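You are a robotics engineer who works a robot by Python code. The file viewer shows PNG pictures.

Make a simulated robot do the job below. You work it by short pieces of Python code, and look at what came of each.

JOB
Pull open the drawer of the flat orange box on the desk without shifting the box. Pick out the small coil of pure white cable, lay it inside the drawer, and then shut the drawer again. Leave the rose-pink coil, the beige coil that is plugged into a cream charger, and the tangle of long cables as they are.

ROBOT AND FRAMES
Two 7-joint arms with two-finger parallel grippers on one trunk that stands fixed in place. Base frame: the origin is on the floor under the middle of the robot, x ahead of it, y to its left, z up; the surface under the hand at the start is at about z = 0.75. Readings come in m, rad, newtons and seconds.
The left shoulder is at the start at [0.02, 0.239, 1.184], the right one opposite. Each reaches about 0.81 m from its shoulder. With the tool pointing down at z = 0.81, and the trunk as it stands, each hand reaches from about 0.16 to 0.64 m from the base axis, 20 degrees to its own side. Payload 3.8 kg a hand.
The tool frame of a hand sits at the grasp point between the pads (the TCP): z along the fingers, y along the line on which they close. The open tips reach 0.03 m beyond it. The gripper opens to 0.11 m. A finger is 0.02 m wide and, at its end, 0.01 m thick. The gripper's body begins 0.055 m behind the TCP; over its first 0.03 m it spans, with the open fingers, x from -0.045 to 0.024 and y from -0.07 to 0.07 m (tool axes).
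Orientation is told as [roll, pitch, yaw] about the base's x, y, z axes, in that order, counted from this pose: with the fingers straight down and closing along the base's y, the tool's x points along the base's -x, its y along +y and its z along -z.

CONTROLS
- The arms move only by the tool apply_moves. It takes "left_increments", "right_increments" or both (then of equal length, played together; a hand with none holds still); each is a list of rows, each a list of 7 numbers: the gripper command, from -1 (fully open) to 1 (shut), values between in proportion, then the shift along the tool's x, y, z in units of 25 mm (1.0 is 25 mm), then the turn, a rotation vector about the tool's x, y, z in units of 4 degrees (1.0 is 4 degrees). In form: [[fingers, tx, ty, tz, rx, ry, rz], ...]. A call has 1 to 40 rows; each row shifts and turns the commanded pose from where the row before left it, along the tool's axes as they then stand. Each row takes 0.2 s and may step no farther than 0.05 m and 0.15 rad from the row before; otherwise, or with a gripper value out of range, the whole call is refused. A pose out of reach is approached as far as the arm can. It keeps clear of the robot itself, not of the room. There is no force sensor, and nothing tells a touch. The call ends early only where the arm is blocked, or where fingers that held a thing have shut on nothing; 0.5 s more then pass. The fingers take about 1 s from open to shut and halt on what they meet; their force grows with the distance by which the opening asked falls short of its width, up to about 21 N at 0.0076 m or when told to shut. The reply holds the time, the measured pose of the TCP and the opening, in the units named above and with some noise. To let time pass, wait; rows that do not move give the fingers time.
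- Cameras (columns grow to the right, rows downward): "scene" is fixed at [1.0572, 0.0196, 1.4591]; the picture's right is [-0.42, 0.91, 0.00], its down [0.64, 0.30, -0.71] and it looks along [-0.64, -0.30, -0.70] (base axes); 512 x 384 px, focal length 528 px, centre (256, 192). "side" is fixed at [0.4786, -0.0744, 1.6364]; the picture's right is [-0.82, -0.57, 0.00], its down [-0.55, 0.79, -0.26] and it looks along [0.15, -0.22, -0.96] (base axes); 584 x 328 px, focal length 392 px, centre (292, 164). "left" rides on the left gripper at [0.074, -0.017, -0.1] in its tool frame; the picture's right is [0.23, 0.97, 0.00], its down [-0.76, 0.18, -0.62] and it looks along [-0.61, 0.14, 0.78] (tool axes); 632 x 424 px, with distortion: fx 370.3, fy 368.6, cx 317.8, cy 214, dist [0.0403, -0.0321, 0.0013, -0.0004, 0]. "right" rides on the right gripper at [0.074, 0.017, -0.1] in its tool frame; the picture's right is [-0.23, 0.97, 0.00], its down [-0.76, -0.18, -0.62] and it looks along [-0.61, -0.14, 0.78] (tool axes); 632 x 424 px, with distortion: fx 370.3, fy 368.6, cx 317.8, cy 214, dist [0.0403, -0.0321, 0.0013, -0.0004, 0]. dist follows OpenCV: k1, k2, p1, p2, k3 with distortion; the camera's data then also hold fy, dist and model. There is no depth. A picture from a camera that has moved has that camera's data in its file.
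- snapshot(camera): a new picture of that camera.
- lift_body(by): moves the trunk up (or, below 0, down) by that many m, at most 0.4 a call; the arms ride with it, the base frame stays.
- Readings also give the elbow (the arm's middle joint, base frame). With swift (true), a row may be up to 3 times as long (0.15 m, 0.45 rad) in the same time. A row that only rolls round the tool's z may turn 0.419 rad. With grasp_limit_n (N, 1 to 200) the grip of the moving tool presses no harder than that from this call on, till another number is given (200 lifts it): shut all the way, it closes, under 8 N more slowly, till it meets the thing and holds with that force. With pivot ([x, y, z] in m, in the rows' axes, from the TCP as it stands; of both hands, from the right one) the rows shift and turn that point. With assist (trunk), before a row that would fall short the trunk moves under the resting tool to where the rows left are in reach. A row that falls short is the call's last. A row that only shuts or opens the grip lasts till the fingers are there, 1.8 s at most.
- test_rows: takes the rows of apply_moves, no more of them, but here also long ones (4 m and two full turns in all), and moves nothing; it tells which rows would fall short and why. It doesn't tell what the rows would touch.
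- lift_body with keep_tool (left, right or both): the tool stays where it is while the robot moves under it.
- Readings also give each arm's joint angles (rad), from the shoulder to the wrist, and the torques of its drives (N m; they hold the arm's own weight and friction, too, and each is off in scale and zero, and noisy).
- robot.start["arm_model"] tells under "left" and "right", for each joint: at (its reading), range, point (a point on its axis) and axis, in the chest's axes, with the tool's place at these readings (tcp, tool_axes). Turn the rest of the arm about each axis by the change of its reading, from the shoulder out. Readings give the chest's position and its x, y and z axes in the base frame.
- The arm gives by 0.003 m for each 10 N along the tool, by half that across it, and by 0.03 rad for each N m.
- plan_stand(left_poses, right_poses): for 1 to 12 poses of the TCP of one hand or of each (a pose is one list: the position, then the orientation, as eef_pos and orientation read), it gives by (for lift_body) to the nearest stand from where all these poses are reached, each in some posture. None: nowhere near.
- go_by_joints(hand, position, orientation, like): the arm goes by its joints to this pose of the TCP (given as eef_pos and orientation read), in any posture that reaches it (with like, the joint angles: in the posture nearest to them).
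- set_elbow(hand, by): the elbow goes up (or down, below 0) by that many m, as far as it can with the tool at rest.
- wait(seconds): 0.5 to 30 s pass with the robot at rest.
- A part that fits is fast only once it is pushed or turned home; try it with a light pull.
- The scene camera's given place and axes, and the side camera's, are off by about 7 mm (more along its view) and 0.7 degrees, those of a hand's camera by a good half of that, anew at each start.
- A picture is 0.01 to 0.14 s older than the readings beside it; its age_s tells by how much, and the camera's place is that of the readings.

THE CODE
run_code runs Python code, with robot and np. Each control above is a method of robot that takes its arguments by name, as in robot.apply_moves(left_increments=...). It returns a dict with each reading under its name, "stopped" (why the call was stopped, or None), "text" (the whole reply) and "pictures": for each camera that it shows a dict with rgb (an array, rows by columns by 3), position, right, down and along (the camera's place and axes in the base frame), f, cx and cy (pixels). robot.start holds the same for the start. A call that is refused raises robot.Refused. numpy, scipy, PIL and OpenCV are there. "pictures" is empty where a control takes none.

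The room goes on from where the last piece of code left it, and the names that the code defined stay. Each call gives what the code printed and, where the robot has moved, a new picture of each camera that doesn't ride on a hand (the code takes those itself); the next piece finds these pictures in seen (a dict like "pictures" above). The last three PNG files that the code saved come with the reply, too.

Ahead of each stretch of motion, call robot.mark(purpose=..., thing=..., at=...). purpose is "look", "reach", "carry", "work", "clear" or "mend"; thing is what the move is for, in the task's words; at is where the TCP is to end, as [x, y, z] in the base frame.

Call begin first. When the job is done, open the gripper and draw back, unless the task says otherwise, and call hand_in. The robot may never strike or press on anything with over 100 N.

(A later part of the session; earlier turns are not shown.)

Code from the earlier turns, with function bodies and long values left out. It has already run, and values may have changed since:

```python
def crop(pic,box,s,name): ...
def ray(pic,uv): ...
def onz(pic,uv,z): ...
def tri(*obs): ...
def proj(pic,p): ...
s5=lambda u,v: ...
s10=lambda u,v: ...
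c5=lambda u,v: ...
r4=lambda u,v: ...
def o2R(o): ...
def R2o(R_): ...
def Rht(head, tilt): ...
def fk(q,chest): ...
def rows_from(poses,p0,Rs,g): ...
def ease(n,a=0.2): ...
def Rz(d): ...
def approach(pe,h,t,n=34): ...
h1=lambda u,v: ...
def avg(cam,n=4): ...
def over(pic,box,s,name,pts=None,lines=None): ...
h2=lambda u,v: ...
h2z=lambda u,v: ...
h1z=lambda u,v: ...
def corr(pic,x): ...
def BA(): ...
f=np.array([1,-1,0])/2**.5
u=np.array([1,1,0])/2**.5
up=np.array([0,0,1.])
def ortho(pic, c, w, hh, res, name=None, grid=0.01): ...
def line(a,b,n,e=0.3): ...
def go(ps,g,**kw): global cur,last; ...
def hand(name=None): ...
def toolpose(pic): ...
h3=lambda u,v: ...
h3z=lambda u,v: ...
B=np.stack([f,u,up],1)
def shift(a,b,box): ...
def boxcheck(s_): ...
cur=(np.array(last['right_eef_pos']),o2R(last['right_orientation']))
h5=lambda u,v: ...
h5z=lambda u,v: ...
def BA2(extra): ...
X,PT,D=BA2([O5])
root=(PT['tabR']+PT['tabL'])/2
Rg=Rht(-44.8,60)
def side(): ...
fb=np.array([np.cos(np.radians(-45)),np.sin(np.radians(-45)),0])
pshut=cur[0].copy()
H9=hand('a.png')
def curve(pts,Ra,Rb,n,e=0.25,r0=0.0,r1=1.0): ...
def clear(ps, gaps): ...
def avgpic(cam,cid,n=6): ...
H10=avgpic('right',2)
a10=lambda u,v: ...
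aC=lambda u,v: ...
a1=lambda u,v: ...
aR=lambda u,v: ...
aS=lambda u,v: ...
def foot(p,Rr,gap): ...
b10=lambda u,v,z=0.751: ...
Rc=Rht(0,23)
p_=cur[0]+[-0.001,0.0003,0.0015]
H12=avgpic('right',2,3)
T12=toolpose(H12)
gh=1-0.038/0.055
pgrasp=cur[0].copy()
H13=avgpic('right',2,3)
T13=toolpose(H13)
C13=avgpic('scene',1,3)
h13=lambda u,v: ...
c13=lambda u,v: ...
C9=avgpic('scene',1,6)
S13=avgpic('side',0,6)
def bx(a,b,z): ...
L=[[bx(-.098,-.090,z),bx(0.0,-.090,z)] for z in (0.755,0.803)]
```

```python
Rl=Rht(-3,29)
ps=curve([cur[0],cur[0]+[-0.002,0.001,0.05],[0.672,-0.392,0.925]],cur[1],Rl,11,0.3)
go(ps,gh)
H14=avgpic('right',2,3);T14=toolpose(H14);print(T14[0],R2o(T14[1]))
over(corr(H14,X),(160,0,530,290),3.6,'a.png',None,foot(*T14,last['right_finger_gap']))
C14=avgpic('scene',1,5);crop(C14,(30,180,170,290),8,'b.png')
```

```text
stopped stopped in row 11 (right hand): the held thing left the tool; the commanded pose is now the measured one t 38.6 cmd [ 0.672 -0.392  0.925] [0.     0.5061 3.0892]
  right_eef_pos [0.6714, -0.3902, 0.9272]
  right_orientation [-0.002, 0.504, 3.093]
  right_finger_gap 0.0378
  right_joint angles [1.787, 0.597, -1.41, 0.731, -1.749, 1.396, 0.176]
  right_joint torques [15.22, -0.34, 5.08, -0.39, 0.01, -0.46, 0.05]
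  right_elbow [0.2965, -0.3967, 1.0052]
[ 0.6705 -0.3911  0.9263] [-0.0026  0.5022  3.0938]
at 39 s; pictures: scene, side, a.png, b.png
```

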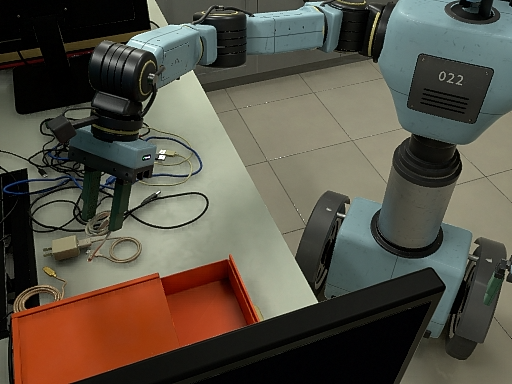

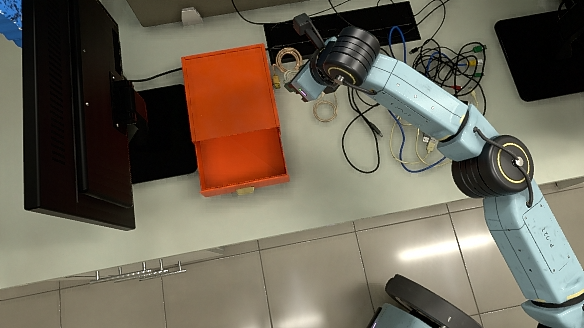

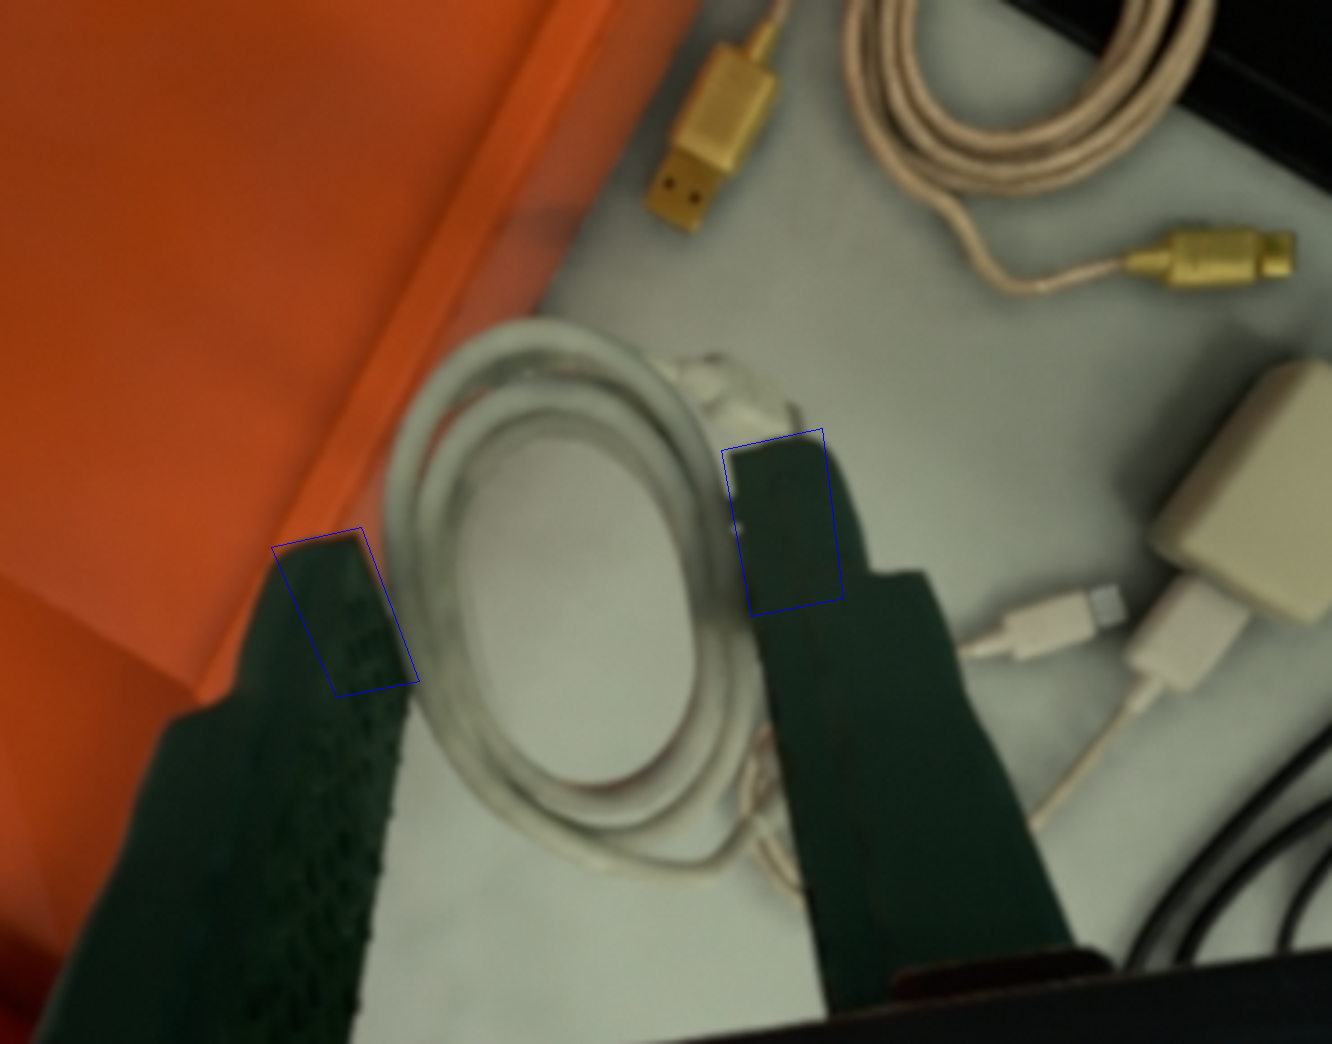

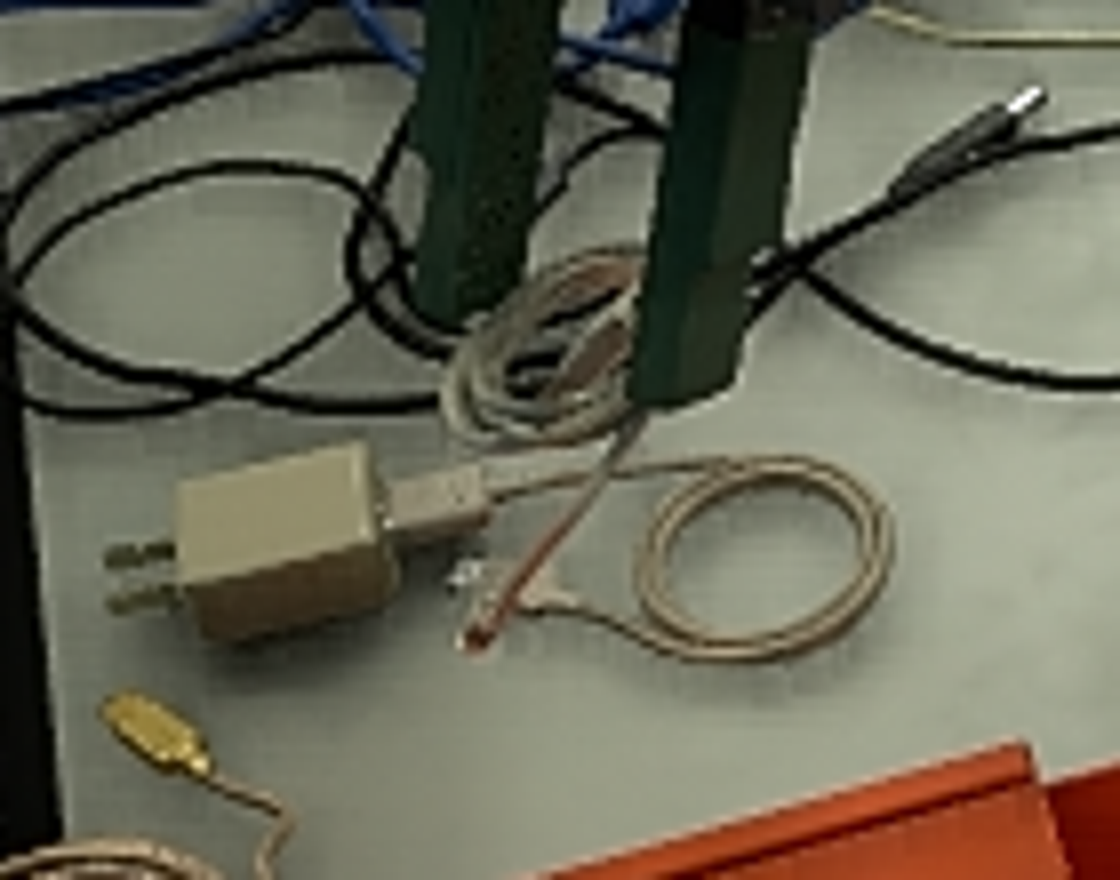

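```python
H15=avgpic('right',2,3);C15=avgpic('scene',1,5)
print(H15['age_s'],np.abs(H15['rgb'].astype(float)-H14['rgb']).mean())
h14=lambda u,v:(corr(H14,X),(160+u/3.6-.5,v/3.6-.5)); c14=lambda u,v:(corr(C14,X),(30+u/8-.5,180+v/8-.5))
print('micro tip',tri(h14(790,420),c14(470,645)))
print('ring front',tri(h14(545,330),c14(462,420)),'ring rear',tri(h14(680,870),c14(660,255)))
print('grip pt',T14[0]+T14[1]@np.array([-0.006,0,0.027]))
over(corr(H15,X),(160,0,530,290),3.6,'a.png');crop(C15,(30,180,170,290),8,'b.png')
```

```text
0.125 0.63386548642624
micro tip (array([ 0.7007, -0.4249,  0.8103]), array([0.0021, 0.0021]))
ring front (array([ 0.71  , -0.3967,  0.8991]), array([0.001, 0.001])) ring rear (array([ 0.6506, -0.3972,  0.8874]), array([0.0045, 0.0045]))
grip pt [ 0.6782 -0.3914  0.8997]
at 39 s; pictures: a.png, b.png
```

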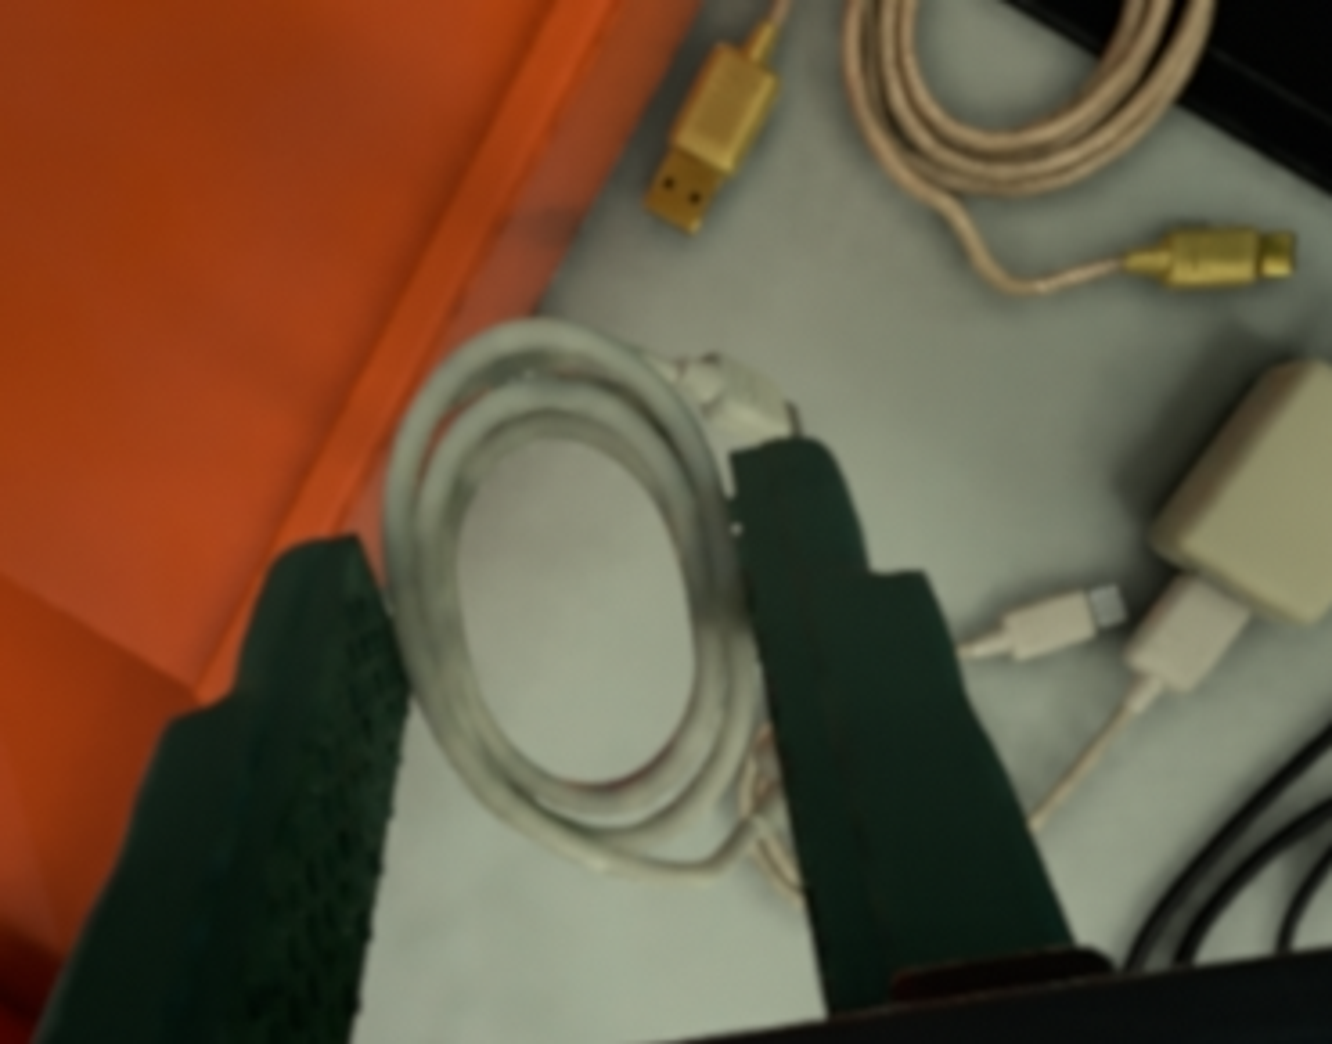

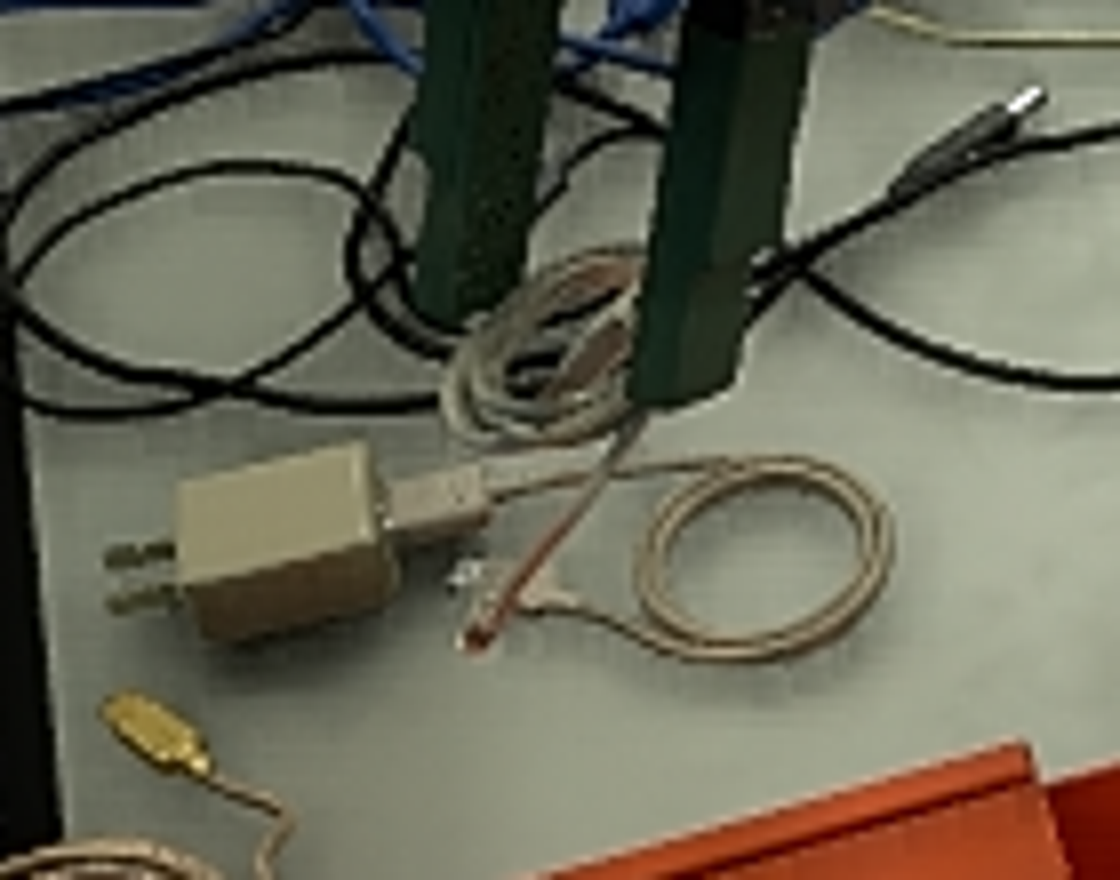

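```python
cur=((np.array(last['right_eef_pos'])+T14[0])/2,o2R(last['right_orientation']))
gl=np.array([-0.006,0,0.027])
def tcp_for(Rr,z,a=-0.048,b=-0.005):
    p=bx(a,b,0)-Rr@gl;p[2]=z;return p
Rh=Rht(-28,32)
ph=tcp_for(Rh,0.905)
ps=curve([cur[0],[0.668,-0.355,0.949],[0.675,-0.28,0.955],ph+[-0.004,-0.012,0.036],ph],cur[1],Rh,18,0.3,0,0.75)
print([round(np.linalg.norm(p-0.19*Rr[:,2]-[0.02,-0.238,0.936]),3) for p,Rr in ps])
go(ps,gh)
H16=avgpic('right',2,3);T16=toolpose(H16);print(T16[0],R2o(T16[1]))
crop(H16,(0,0,632,424),2,'a.png')
C16=avgpic('scene',1,5);crop(C16,(130,220,290,350),7,'b.png')
```

```text
[np.float64(0.599), np.float64(0.598), np.float64(0.597), np.float64(0.595), np.float64(0.593), np.float64(0.59), np.float64(0.589), np.float64(0.589), np.float64(0.591), np.float64(0.595), np.float64(0.601), np.float64(0.606), np.float64(0.609), np.float64(0.609), np.float64(0.608), np.float64(0.607), np.float64(0.606), np.float64(0.606)]
stopped None t 43.3 cmd [ 0.6944 -0.2005  0.905 ] [-0.      0.5585  2.6529]
  right_eef_pos [0.6947, -0.201, 0.9063]
  right_orientation [-0.002, 0.558, 2.651]
  right_finger_gap 0.0374
  right_joint angles [1.778, 0.175, -1.536, 0.658, -1.96, 1.454, 0.962]
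  right_joint torques [16.84, 2.31, 4.08, -1.3, -0.5, -0.28, 0.09]
  right_elbow [0.3372, -0.2659, 1.0047]
[ 0.6942 -0.2005  0.9045] [-0.0041  0.5605  2.6504]
at 44 s; pictures: scene, side, a.png, b.png
```

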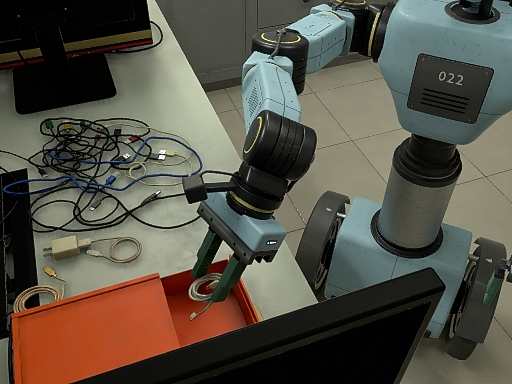

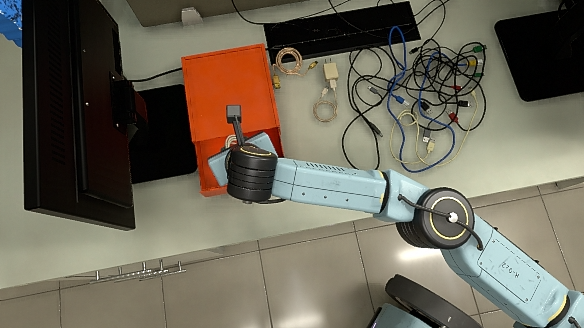

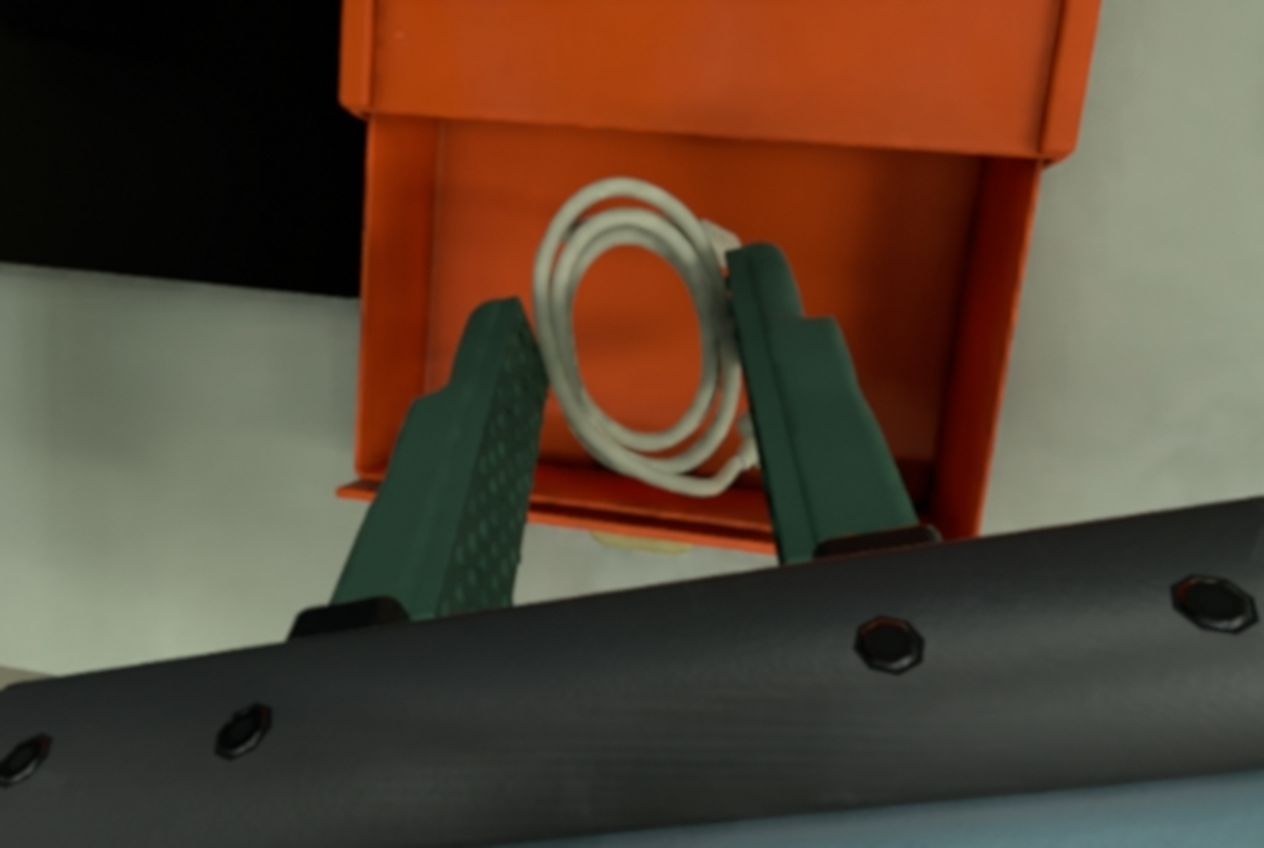

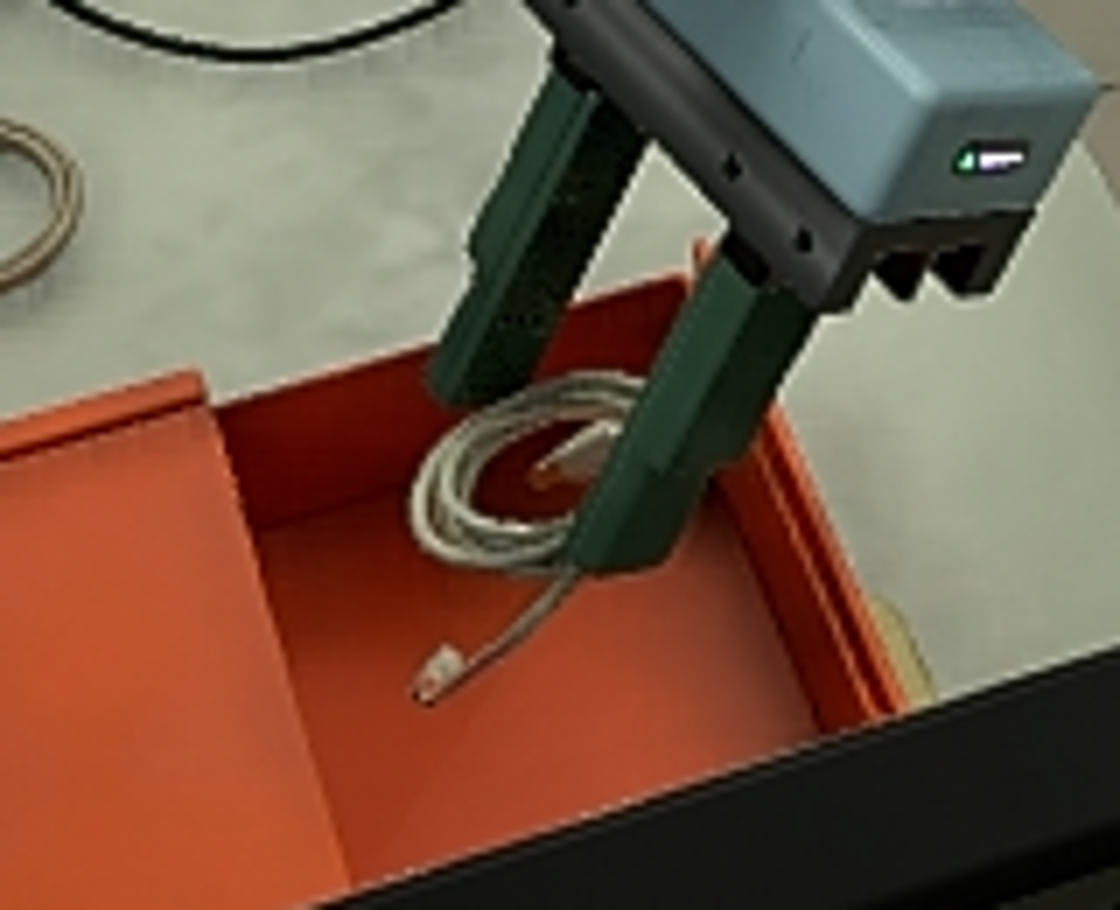

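```python
Hc=corr(H16,X)
for z in (.752,.756,.76): print(z,[(onz(Hc,(a/2-.5,b/2-.5),z)-root)@B for a,b in[(433,250),(960,300)]])
print([(onz(Hc,(a/2-.5,b/2-.5),.804)-root)@B for a,b in[(367,250),(1012,300),(650,512)]])
Rp=Rht(-28,25)
pp=tcp_for(Rp,0.794,-0.044,-0.002)
print(np.linalg.norm(pp-0.19*Rp[:,2]-[0.02,-0.238,0.936]), [(pp+Rp@np.array([-.045,y,-.055])) for y in(-.06,.06)])
robot.mark(purpose='carry',thing='small coil of pure white cable',at=list(map(float,pp)))
go(line(cur,(pp,Rp),14,0.3),gh)
H17=avgpic('right',2,3);T17=toolpose(H17);print(T17[0],R2o(T17[1]))
crop(H17,(0,0,632,424),2,'a.png')
C17=avgpic('scene',1,5);crop(C17,(130,220,290,350),7,'b.png')
```

```text
0.752 [array([-0.0235,  0.0913, -0.0261]), array([-0.0243, -0.0974, -0.0261])]
0.756 [array([-0.0238,  0.0896, -0.0221]), array([-0.0246, -0.0963, -0.0221])]
0.76 [array([-0.024 ,  0.0879, -0.0181]), array([-0.0249, -0.0952, -0.0181])]
[array([-0.0291,  0.09  ,  0.0259]), array([-0.0268, -0.0965,  0.0259]), array([-0.0992, -0.0039,  0.0259])]
0.616443942836578 [array([ 0.6739, -0.1197,  0.8248]), array([ 0.6176, -0.2256,  0.8248])]
stopped None t 47.0 cmd [ 0.7023 -0.2027  0.794 ] [0.     0.4363 2.6529]
  right_eef_pos [0.703, -0.2032, 0.7946]
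  right_orientation [-0.002, 0.431, 2.653]
  right_finger_gap 0.0374
  right_joint angles [1.613, 0.096, -1.529, 0.449, -1.92, 1.342, 0.871]
  right_joint torques [16.53, 1.34, 2.81, -1.34, -0.29, -0.12, 0.03]
  right_elbow [0.3401, -0.2405, 0.9496]
[ 0.7029 -0.2025  0.7941] [-0.0013  0.4328  2.6502]
at 47 s; pictures: scene, side, a.png, b.png
```

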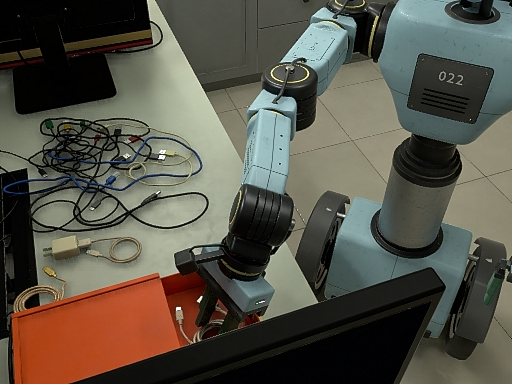

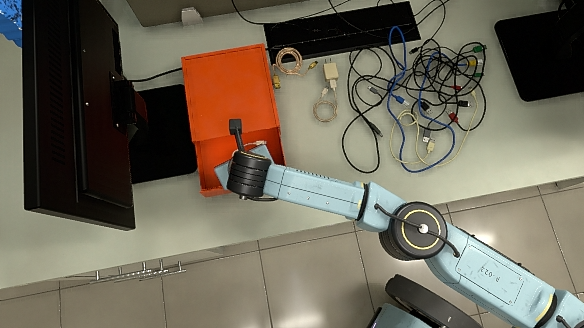

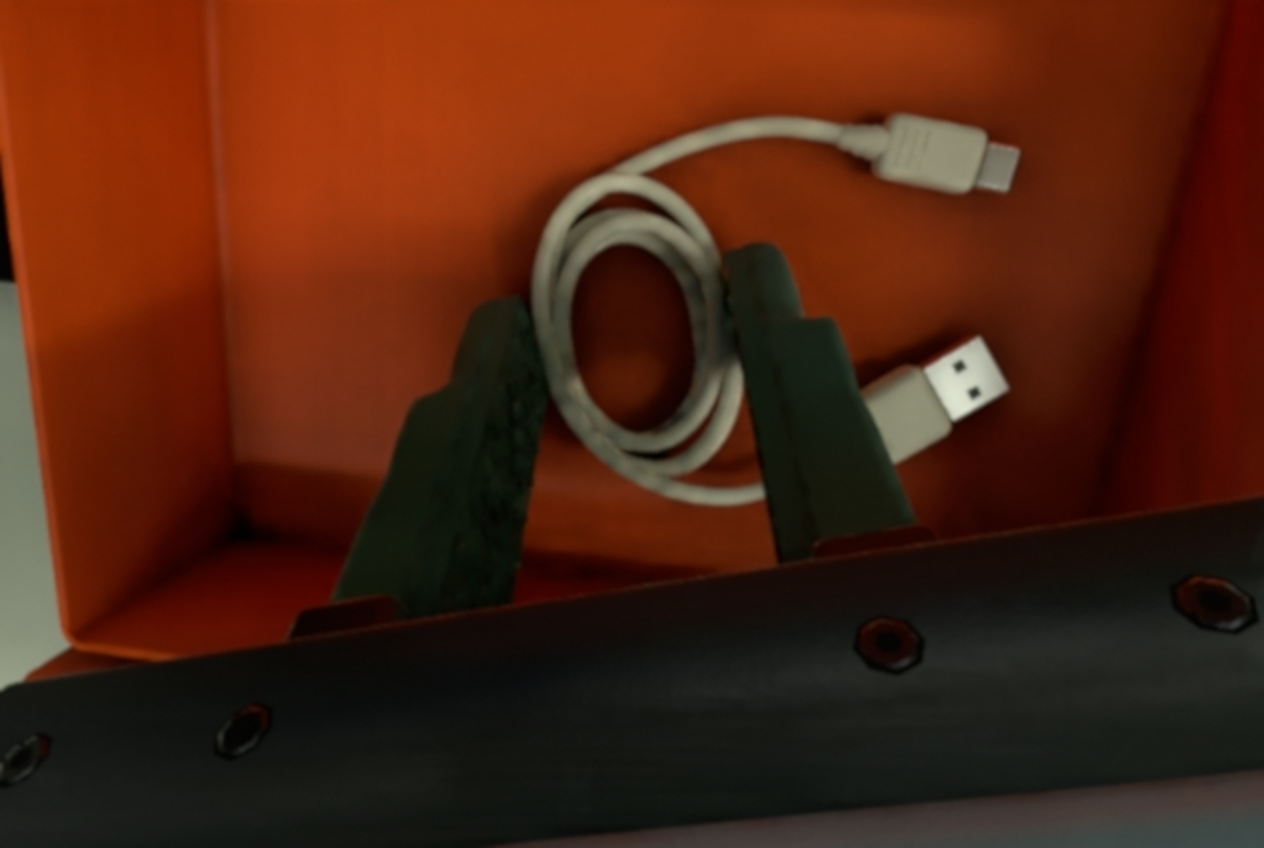

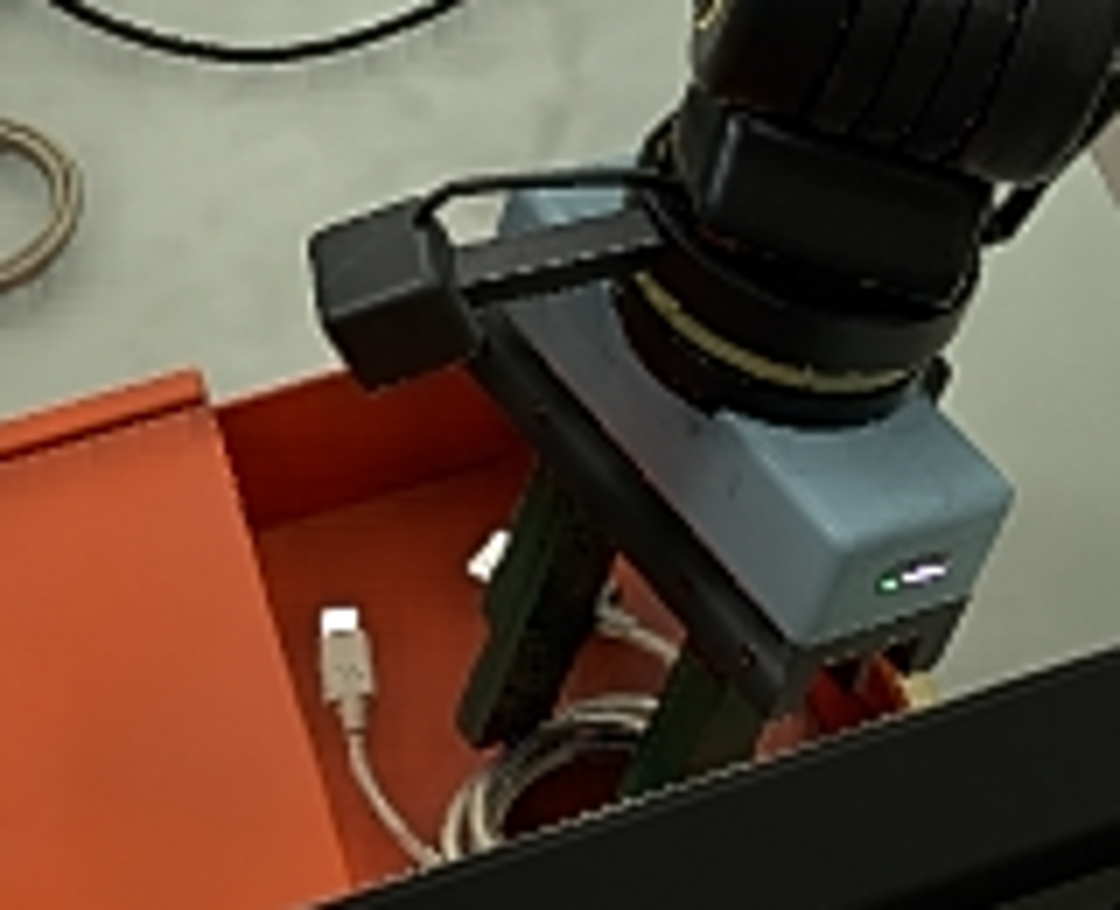

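```python
robot.mark(purpose='clear',thing='small coil of pure white cable',at=list(map(float,cur[0]+[-0.01,0.007,0.07])))
go([cur],1-0.064/0.055)
H18=avgpic('right',2,3);crop(H18,(0,0,632,424),2,'a.png')
popen=pshut-0.115*fb
ppre=popen-0.012*f
p0=cur[0]
ps=curve([p0,p0+[-0.004,0.003,0.04],p0+[-0.02,0.019,0.072],popen+0.008*f+[0,0,0.082],ppre-0.005*f+[0,0,0.045],ppre],cur[1],Rg,18,0.2,0.08,0.9)
for p,Rr in ps:
    W=np.array([p+Rr@np.array([x,y,.03]) for x in(-.01,.01) for y in(-.042,.042)]);Wb=np.array([p+Rr@np.array([-.045,y,-.055]) for y in(-.06,.06)])
    print(((W-root)@f).min().round(3),((W-root)@f).max().round(3),W[:,2].min().round(3),'body',((Wb-root)@f).round(3),Wb[0,2].round(3),np.linalg.norm(p-0.19*Rr[:,2]-[0.02,-0.238,0.936]).round(3))
```

```text
stopped None t 47.5 cmd [ 0.7023 -0.2027  0.794 ] [0.     0.4363 2.6529]
  right_eef_pos [0.7029, -0.2034, 0.7945]
  right_orientation [-0.002, 0.431, 2.653]
  right_finger_gap 0.0642
  right_joint angles [1.613, 0.099, -1.529, 0.457, -1.922, 1.342, 0.876]
  right_joint torques [16.08, 1.33, 2.86, -0.31, 0.02, -0.29, 0.04]
  right_elbow [0.342, -0.2423, 0.9514]
-0.059 -0.017 0.765 body [-0.129 -0.093] 0.827 0.616
-0.059 -0.017 0.771 body [-0.129 -0.094] 0.833 0.617
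-0.059 -0.018 0.782 body [-0.13  -0.095] 0.844 0.617
-0.06 -0.02 0.796 body [-0.132 -0.099] 0.856 0.613
-0.063 -0.024 0.811 body [-0.137 -0.107] 0.868 0.607
-0.068 -0.033 0.825 body [-0.146 -0.118] 0.878 0.599
-0.077 -0.044 0.835 body [-0.157 -0.133] 0.884 0.589
-0.089 -0.059 0.841 body [-0.172 -0.151] 0.884 0.578
-0.102 -0.075 0.842 body [-0.187 -0.17 ] 0.88 0.567
-0.114 -0.091 0.839 body [-0.202 -0.188] 0.871 0.558
-0.125 -0.105 0.831 body [-0.214 -0.204] 0.858 0.55
-0.132 -0.115 0.82 body [-0.222 -0.215] 0.842 0.545
-0.136 -0.122 0.806 body [-0.226 -0.222] 0.824 0.542
-0.136 -0.124 0.792 body [-0.227 -0.225] 0.806 0.543
-0.133 -0.123 0.778 body [-0.224 -0.224] 0.79 0.545
-0.131 -0.121 0.768 body [-0.222 -0.222] 0.78 0.547
-0.129 -0.119 0.761 body [-0.221 -0.22 ] 0.773 0.548
-0.129 -0.119 0.759 body [-0.22 -0.22] 0.771 0.548
at 48 s; pictures: scene, side, a.png
```

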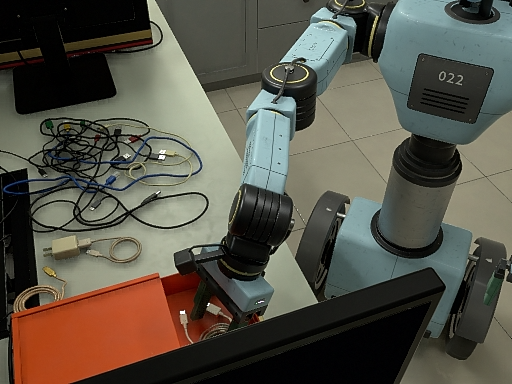

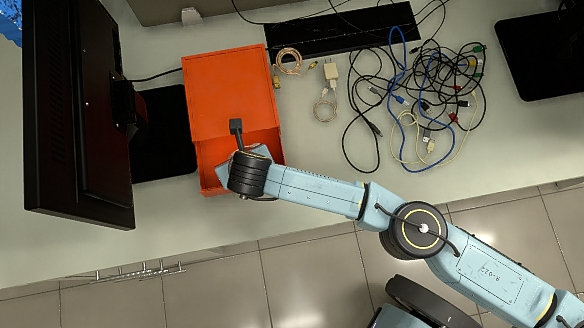

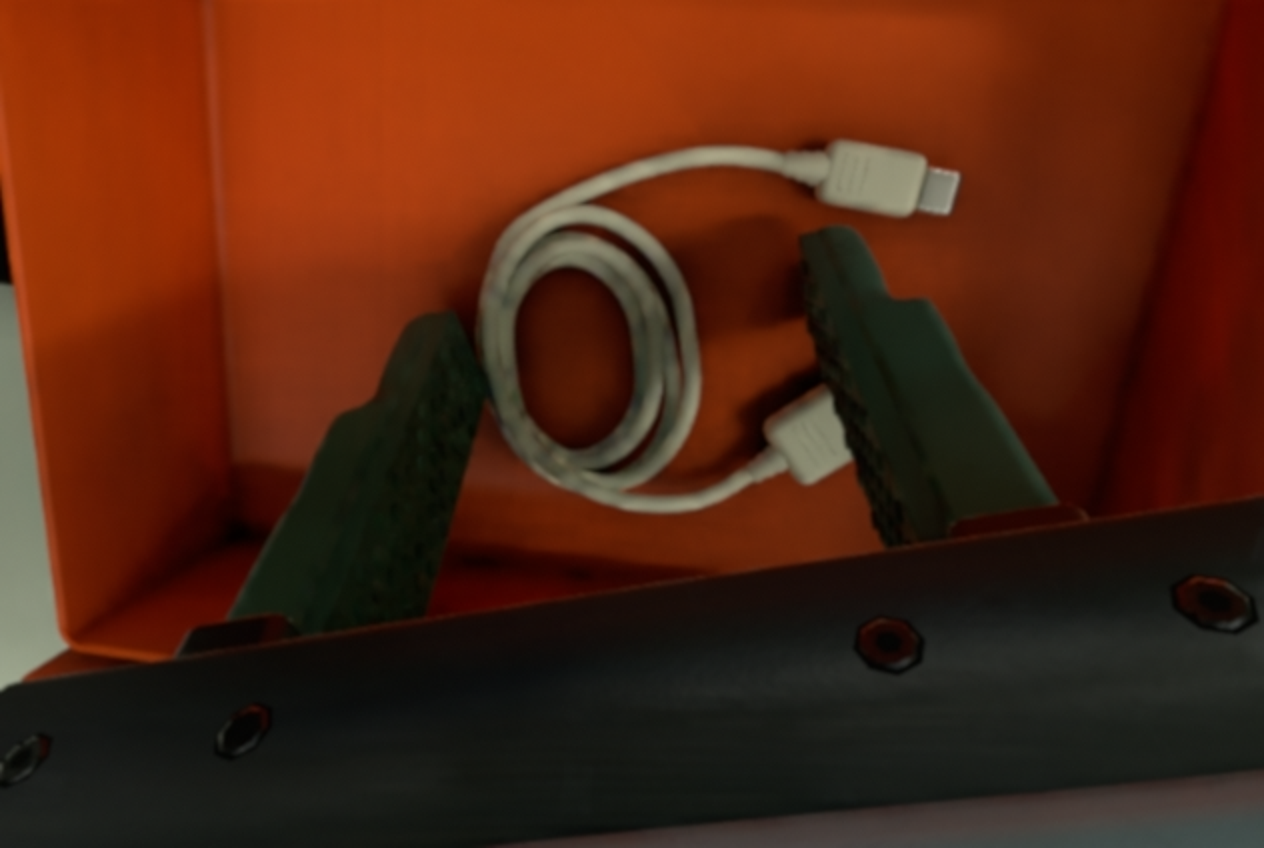

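```python
H19=avgpic('right',2,3);crop(H19,(160,50,530,290),3.6,'a.png')
C19=avgpic('scene',1,5);crop(C19,(160,270,280,360),9,'b.png')
```

```text
at 48 s; pictures: a.png, b.png
```

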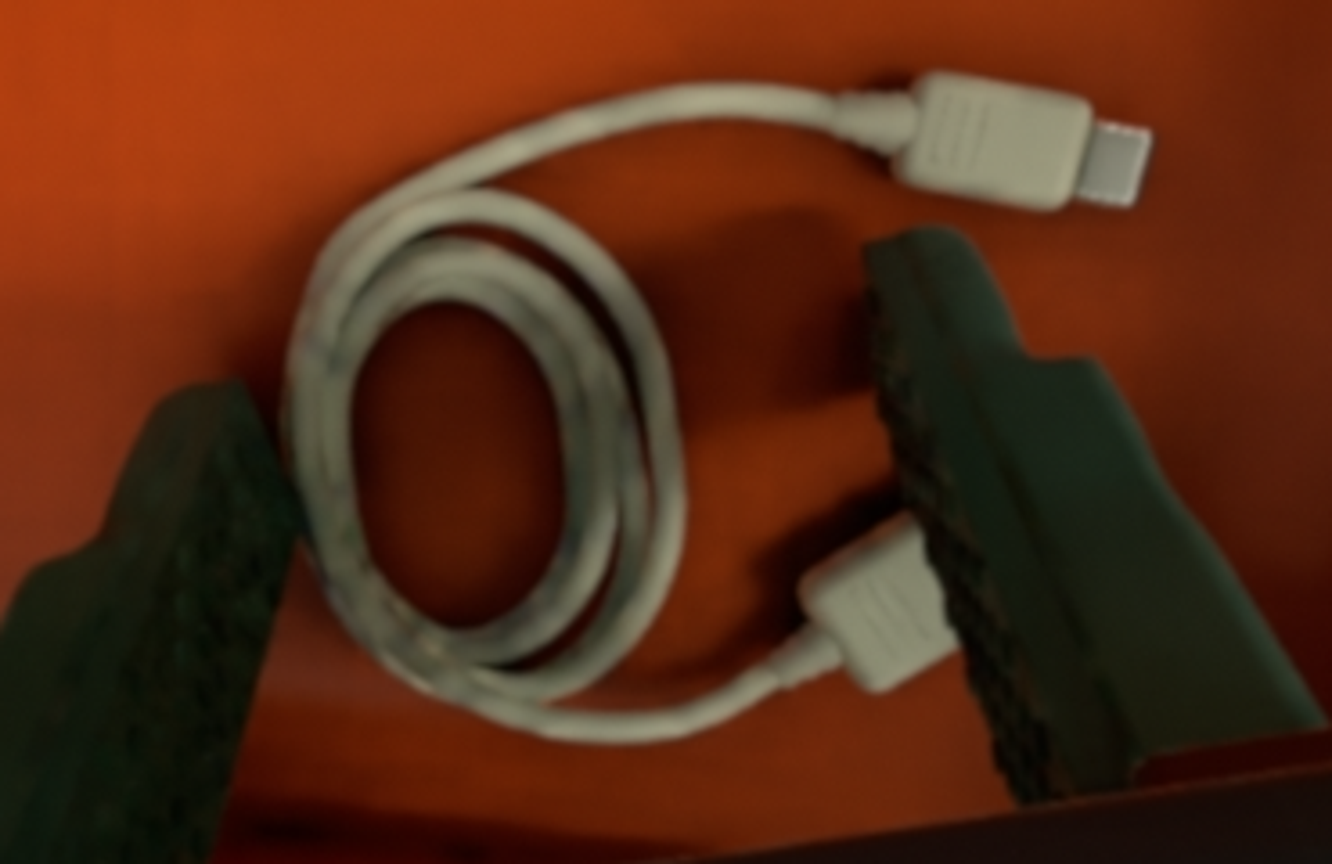

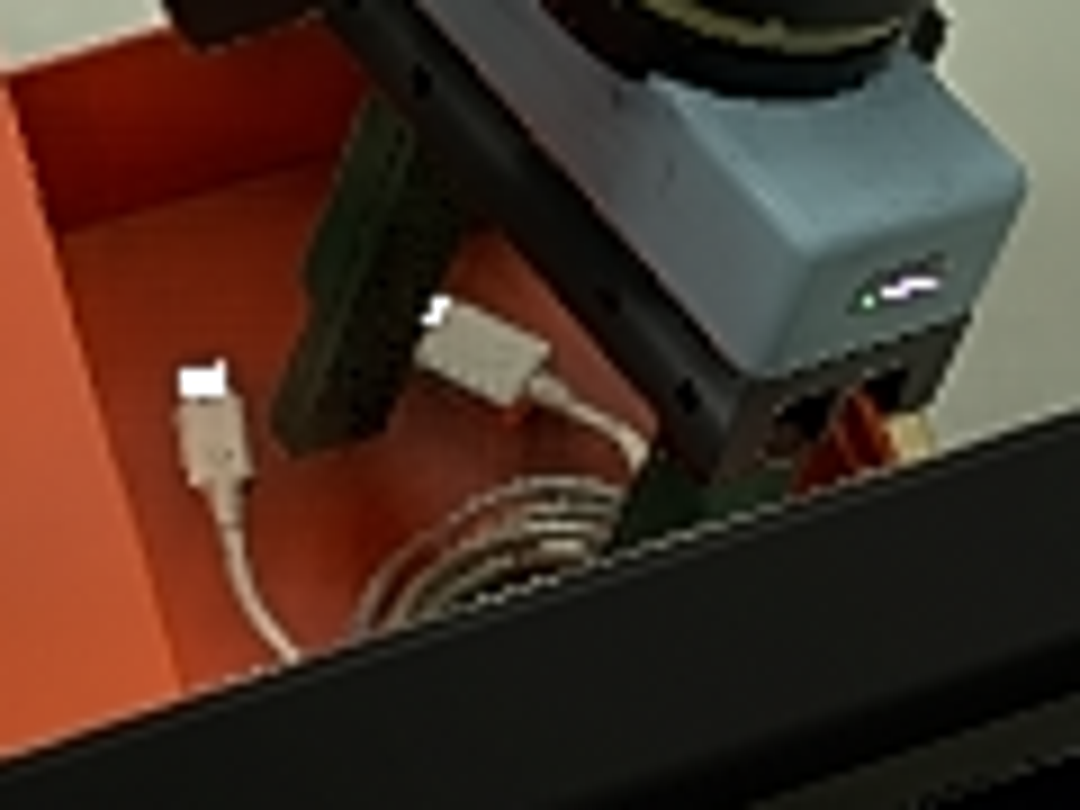

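```python
Ru=Rht(-31,33)
go(curve([p0,p0+[-0.003,0.002,0.03],p0+[-0.011,0.009,0.062]],cur[1],Ru,7,0.3,0.1,1),1-0.064/0.055)
H20=avgpic('right',2,3);crop(H20,(0,0,632,424),2,'a.png')
C20=avgpic('scene',1,5);crop(C20,(130,220,290,350),7,'b.png')
```

```text
stopped None t 49.3 cmd [ 0.6913 -0.1937  0.856 ] [0.     0.576  2.6005]
  right_eef_pos [0.6903, -0.1952, 0.8578]
  right_orientation [-0.001, 0.578, 2.6]
  right_finger_gap 0.0644
  right_joint angles [1.71, 0.213, -1.578, 0.785, -2.009, 1.426, 1.127]
  right_joint torques [16.9, 2.06, 5.03, -1.34, -0.4, -0.16, 0.01]
  right_elbow [0.3371, -0.2796, 0.9805]
at 49 s; pictures: scene, side, a.png, b.png
```

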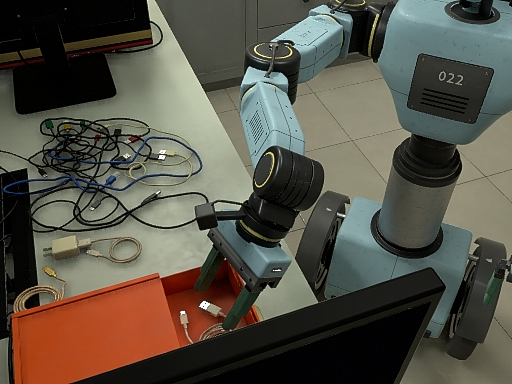

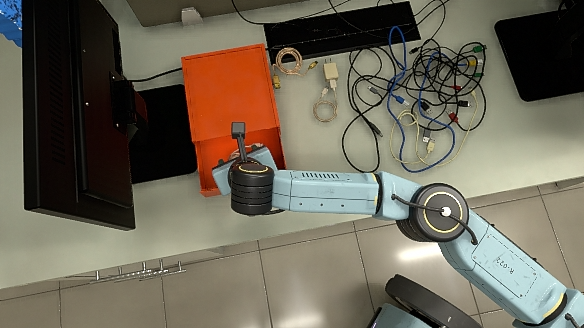

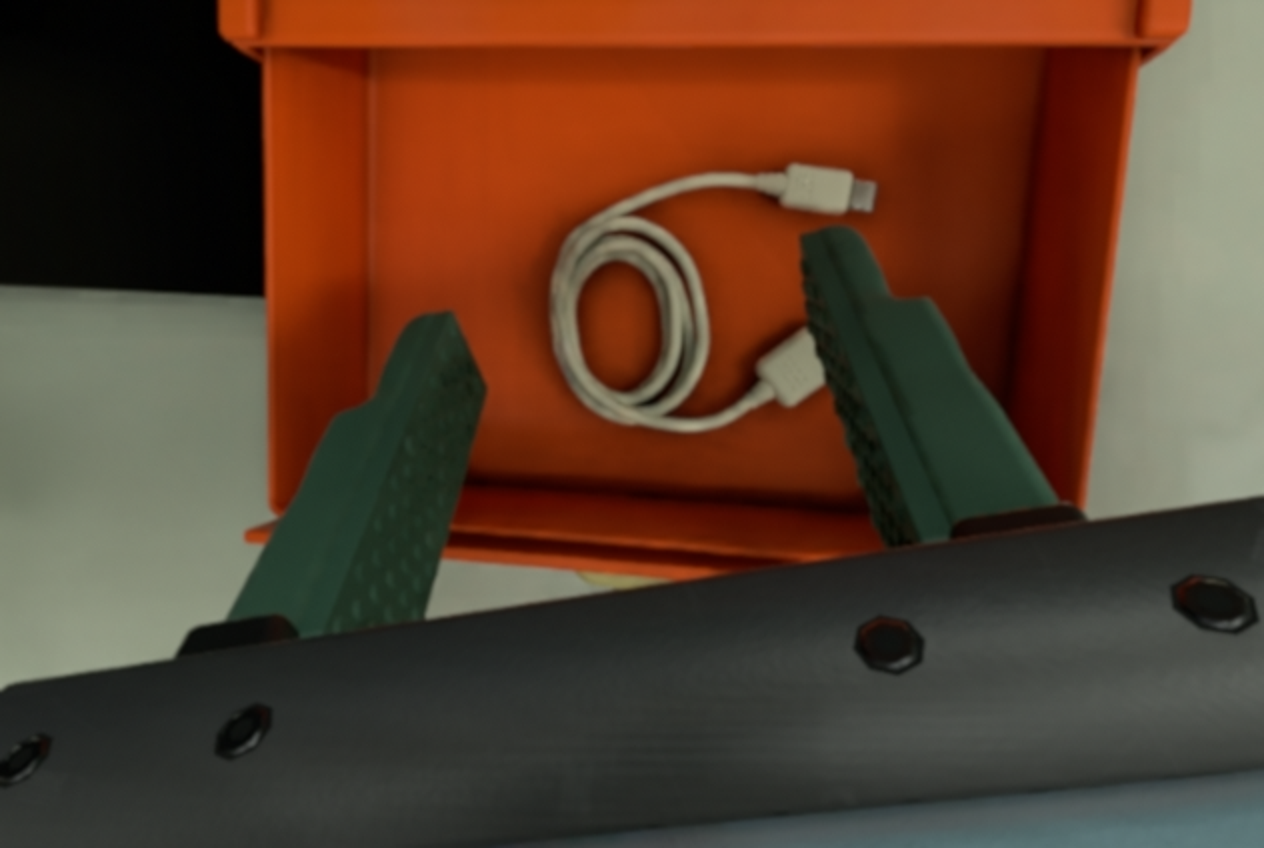

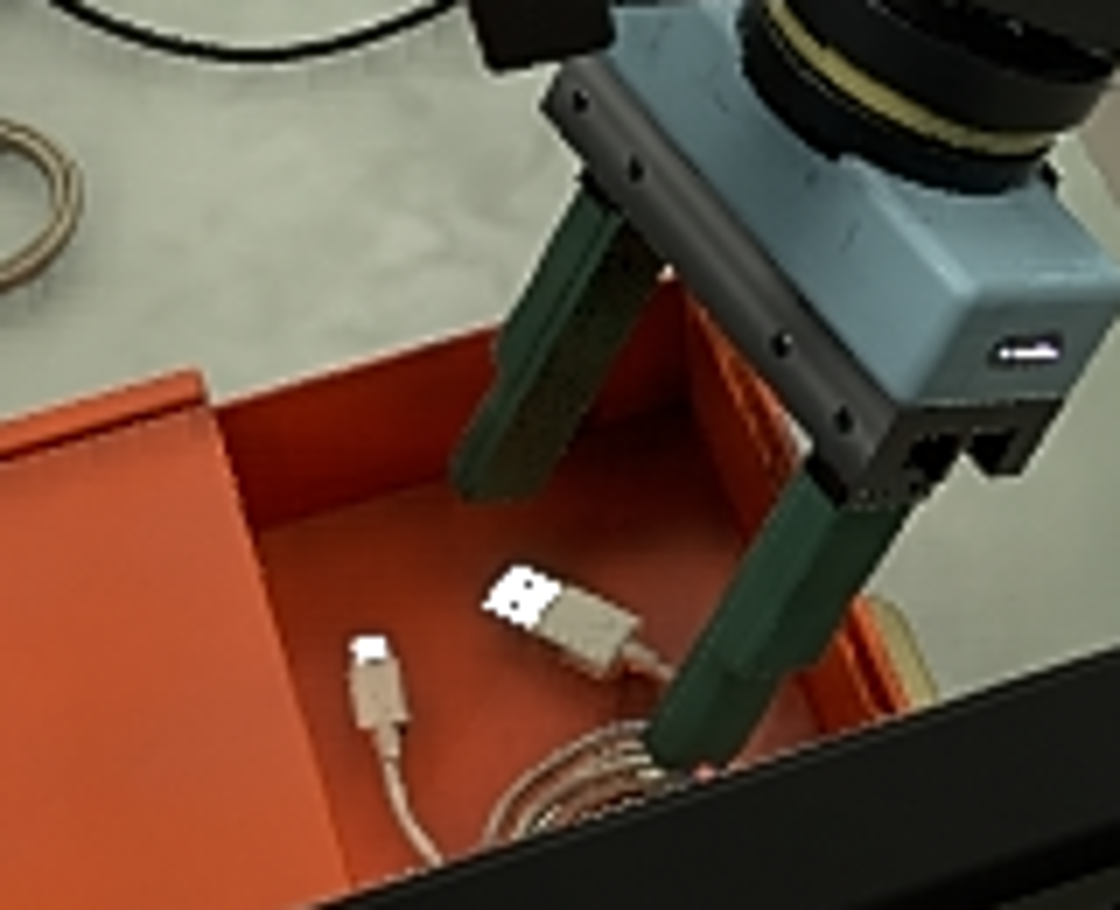

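```python
p1=cur[0]
ps=curve([p1,popen+0.035*f+[0,0,0.082],popen+0.002*f+[0,0,0.074],ppre-0.005*f+[0,0,0.04],ppre],cur[1],Rg,12,0.25,0,0.85)
ok=True
for p,Rr in ps:
    W=np.array([p+Rr@np.array([x,y,.03]) for x in(-.01,.01) for y in(-.042,.042)])
    a=((W-root)@f).max();z=W[:,2].min();print(round(a,3),round(z,3));ok&=(a<-0.115 or z>0.82)
pend=pshut-0.0017*fb
if ok:
    robot.mark(purpose='reach',thing='drawer of the flat orange box',at=list(map(float,ppre)))
    go(ps,1-0.064/0.055)
    robot.mark(purpose='work',thing='drawer of the flat orange box',at=list(map(float,pend)))
    go(line(cur,(pend-0.005*fb,Rg),18,0.3),1-0.064/0.055)
    H21=avgpic('right',2,3);crop(H21,(0,0,632,424),2,'a.png');T21=toolpose(H21);print(T21[0],R2o(T21[1]))
    S21=avgpic('side',0,5);boxcheck(S21);crop(S21,(160,20,400,190),5,'b.png')
```

```text
-0.032 0.826
-0.04 0.829
-0.054 0.833
-0.071 0.835
-0.089 0.834
-0.105 0.827
-0.116 0.815
-0.123 0.8
-0.124 0.784
-0.121 0.77
-0.119 0.762
-0.119 0.759
stopped None t 52.1 cmd [ 0.6337 -0.1299  0.7826] [-0.      1.0472  2.3597]
  right_eef_pos [0.636, -0.1305, 0.7818]
  right_orientation [-0.002, 1.049, 2.357]
  right_finger_gap 0.0644
  right_joint angles [1.614, 0.117, -1.848, 1.168, -2.428, 1.653, 1.894]
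  right_joint torques [15.61, 2.3, 5.25, -2.18, -0.87, 0.2, 0.02]
  right_elbow [0.3424, -0.2464, 0.9396]
stopped None t 56.0 cmd [ 0.7188 -0.215   0.7826] [0.     1.0472 2.3597]
  right_eef_pos [0.7202, -0.2141, 0.7836]
  right_orientation [-0.006, 1.048, 2.358]
  right_finger_gap 0.0644
  right_joint angles [1.564, 0.087, -1.847, 0.698, -2.435, 1.309, 1.635]
  right_joint torques [17.27, 2.44, 3.74, -2.47, -0.89, 0.07, -0.02]
  right_elbow [0.3429, -0.2397, 0.9245]
[ 0.72   -0.2139  0.7807] [-0.0039  1.0464  2.3569]
box px shift: back left [-0.744  -1.8103] back right [-0.7885 -1.8967]
at 56 s; pictures: scene, side, a.png, b.png
```

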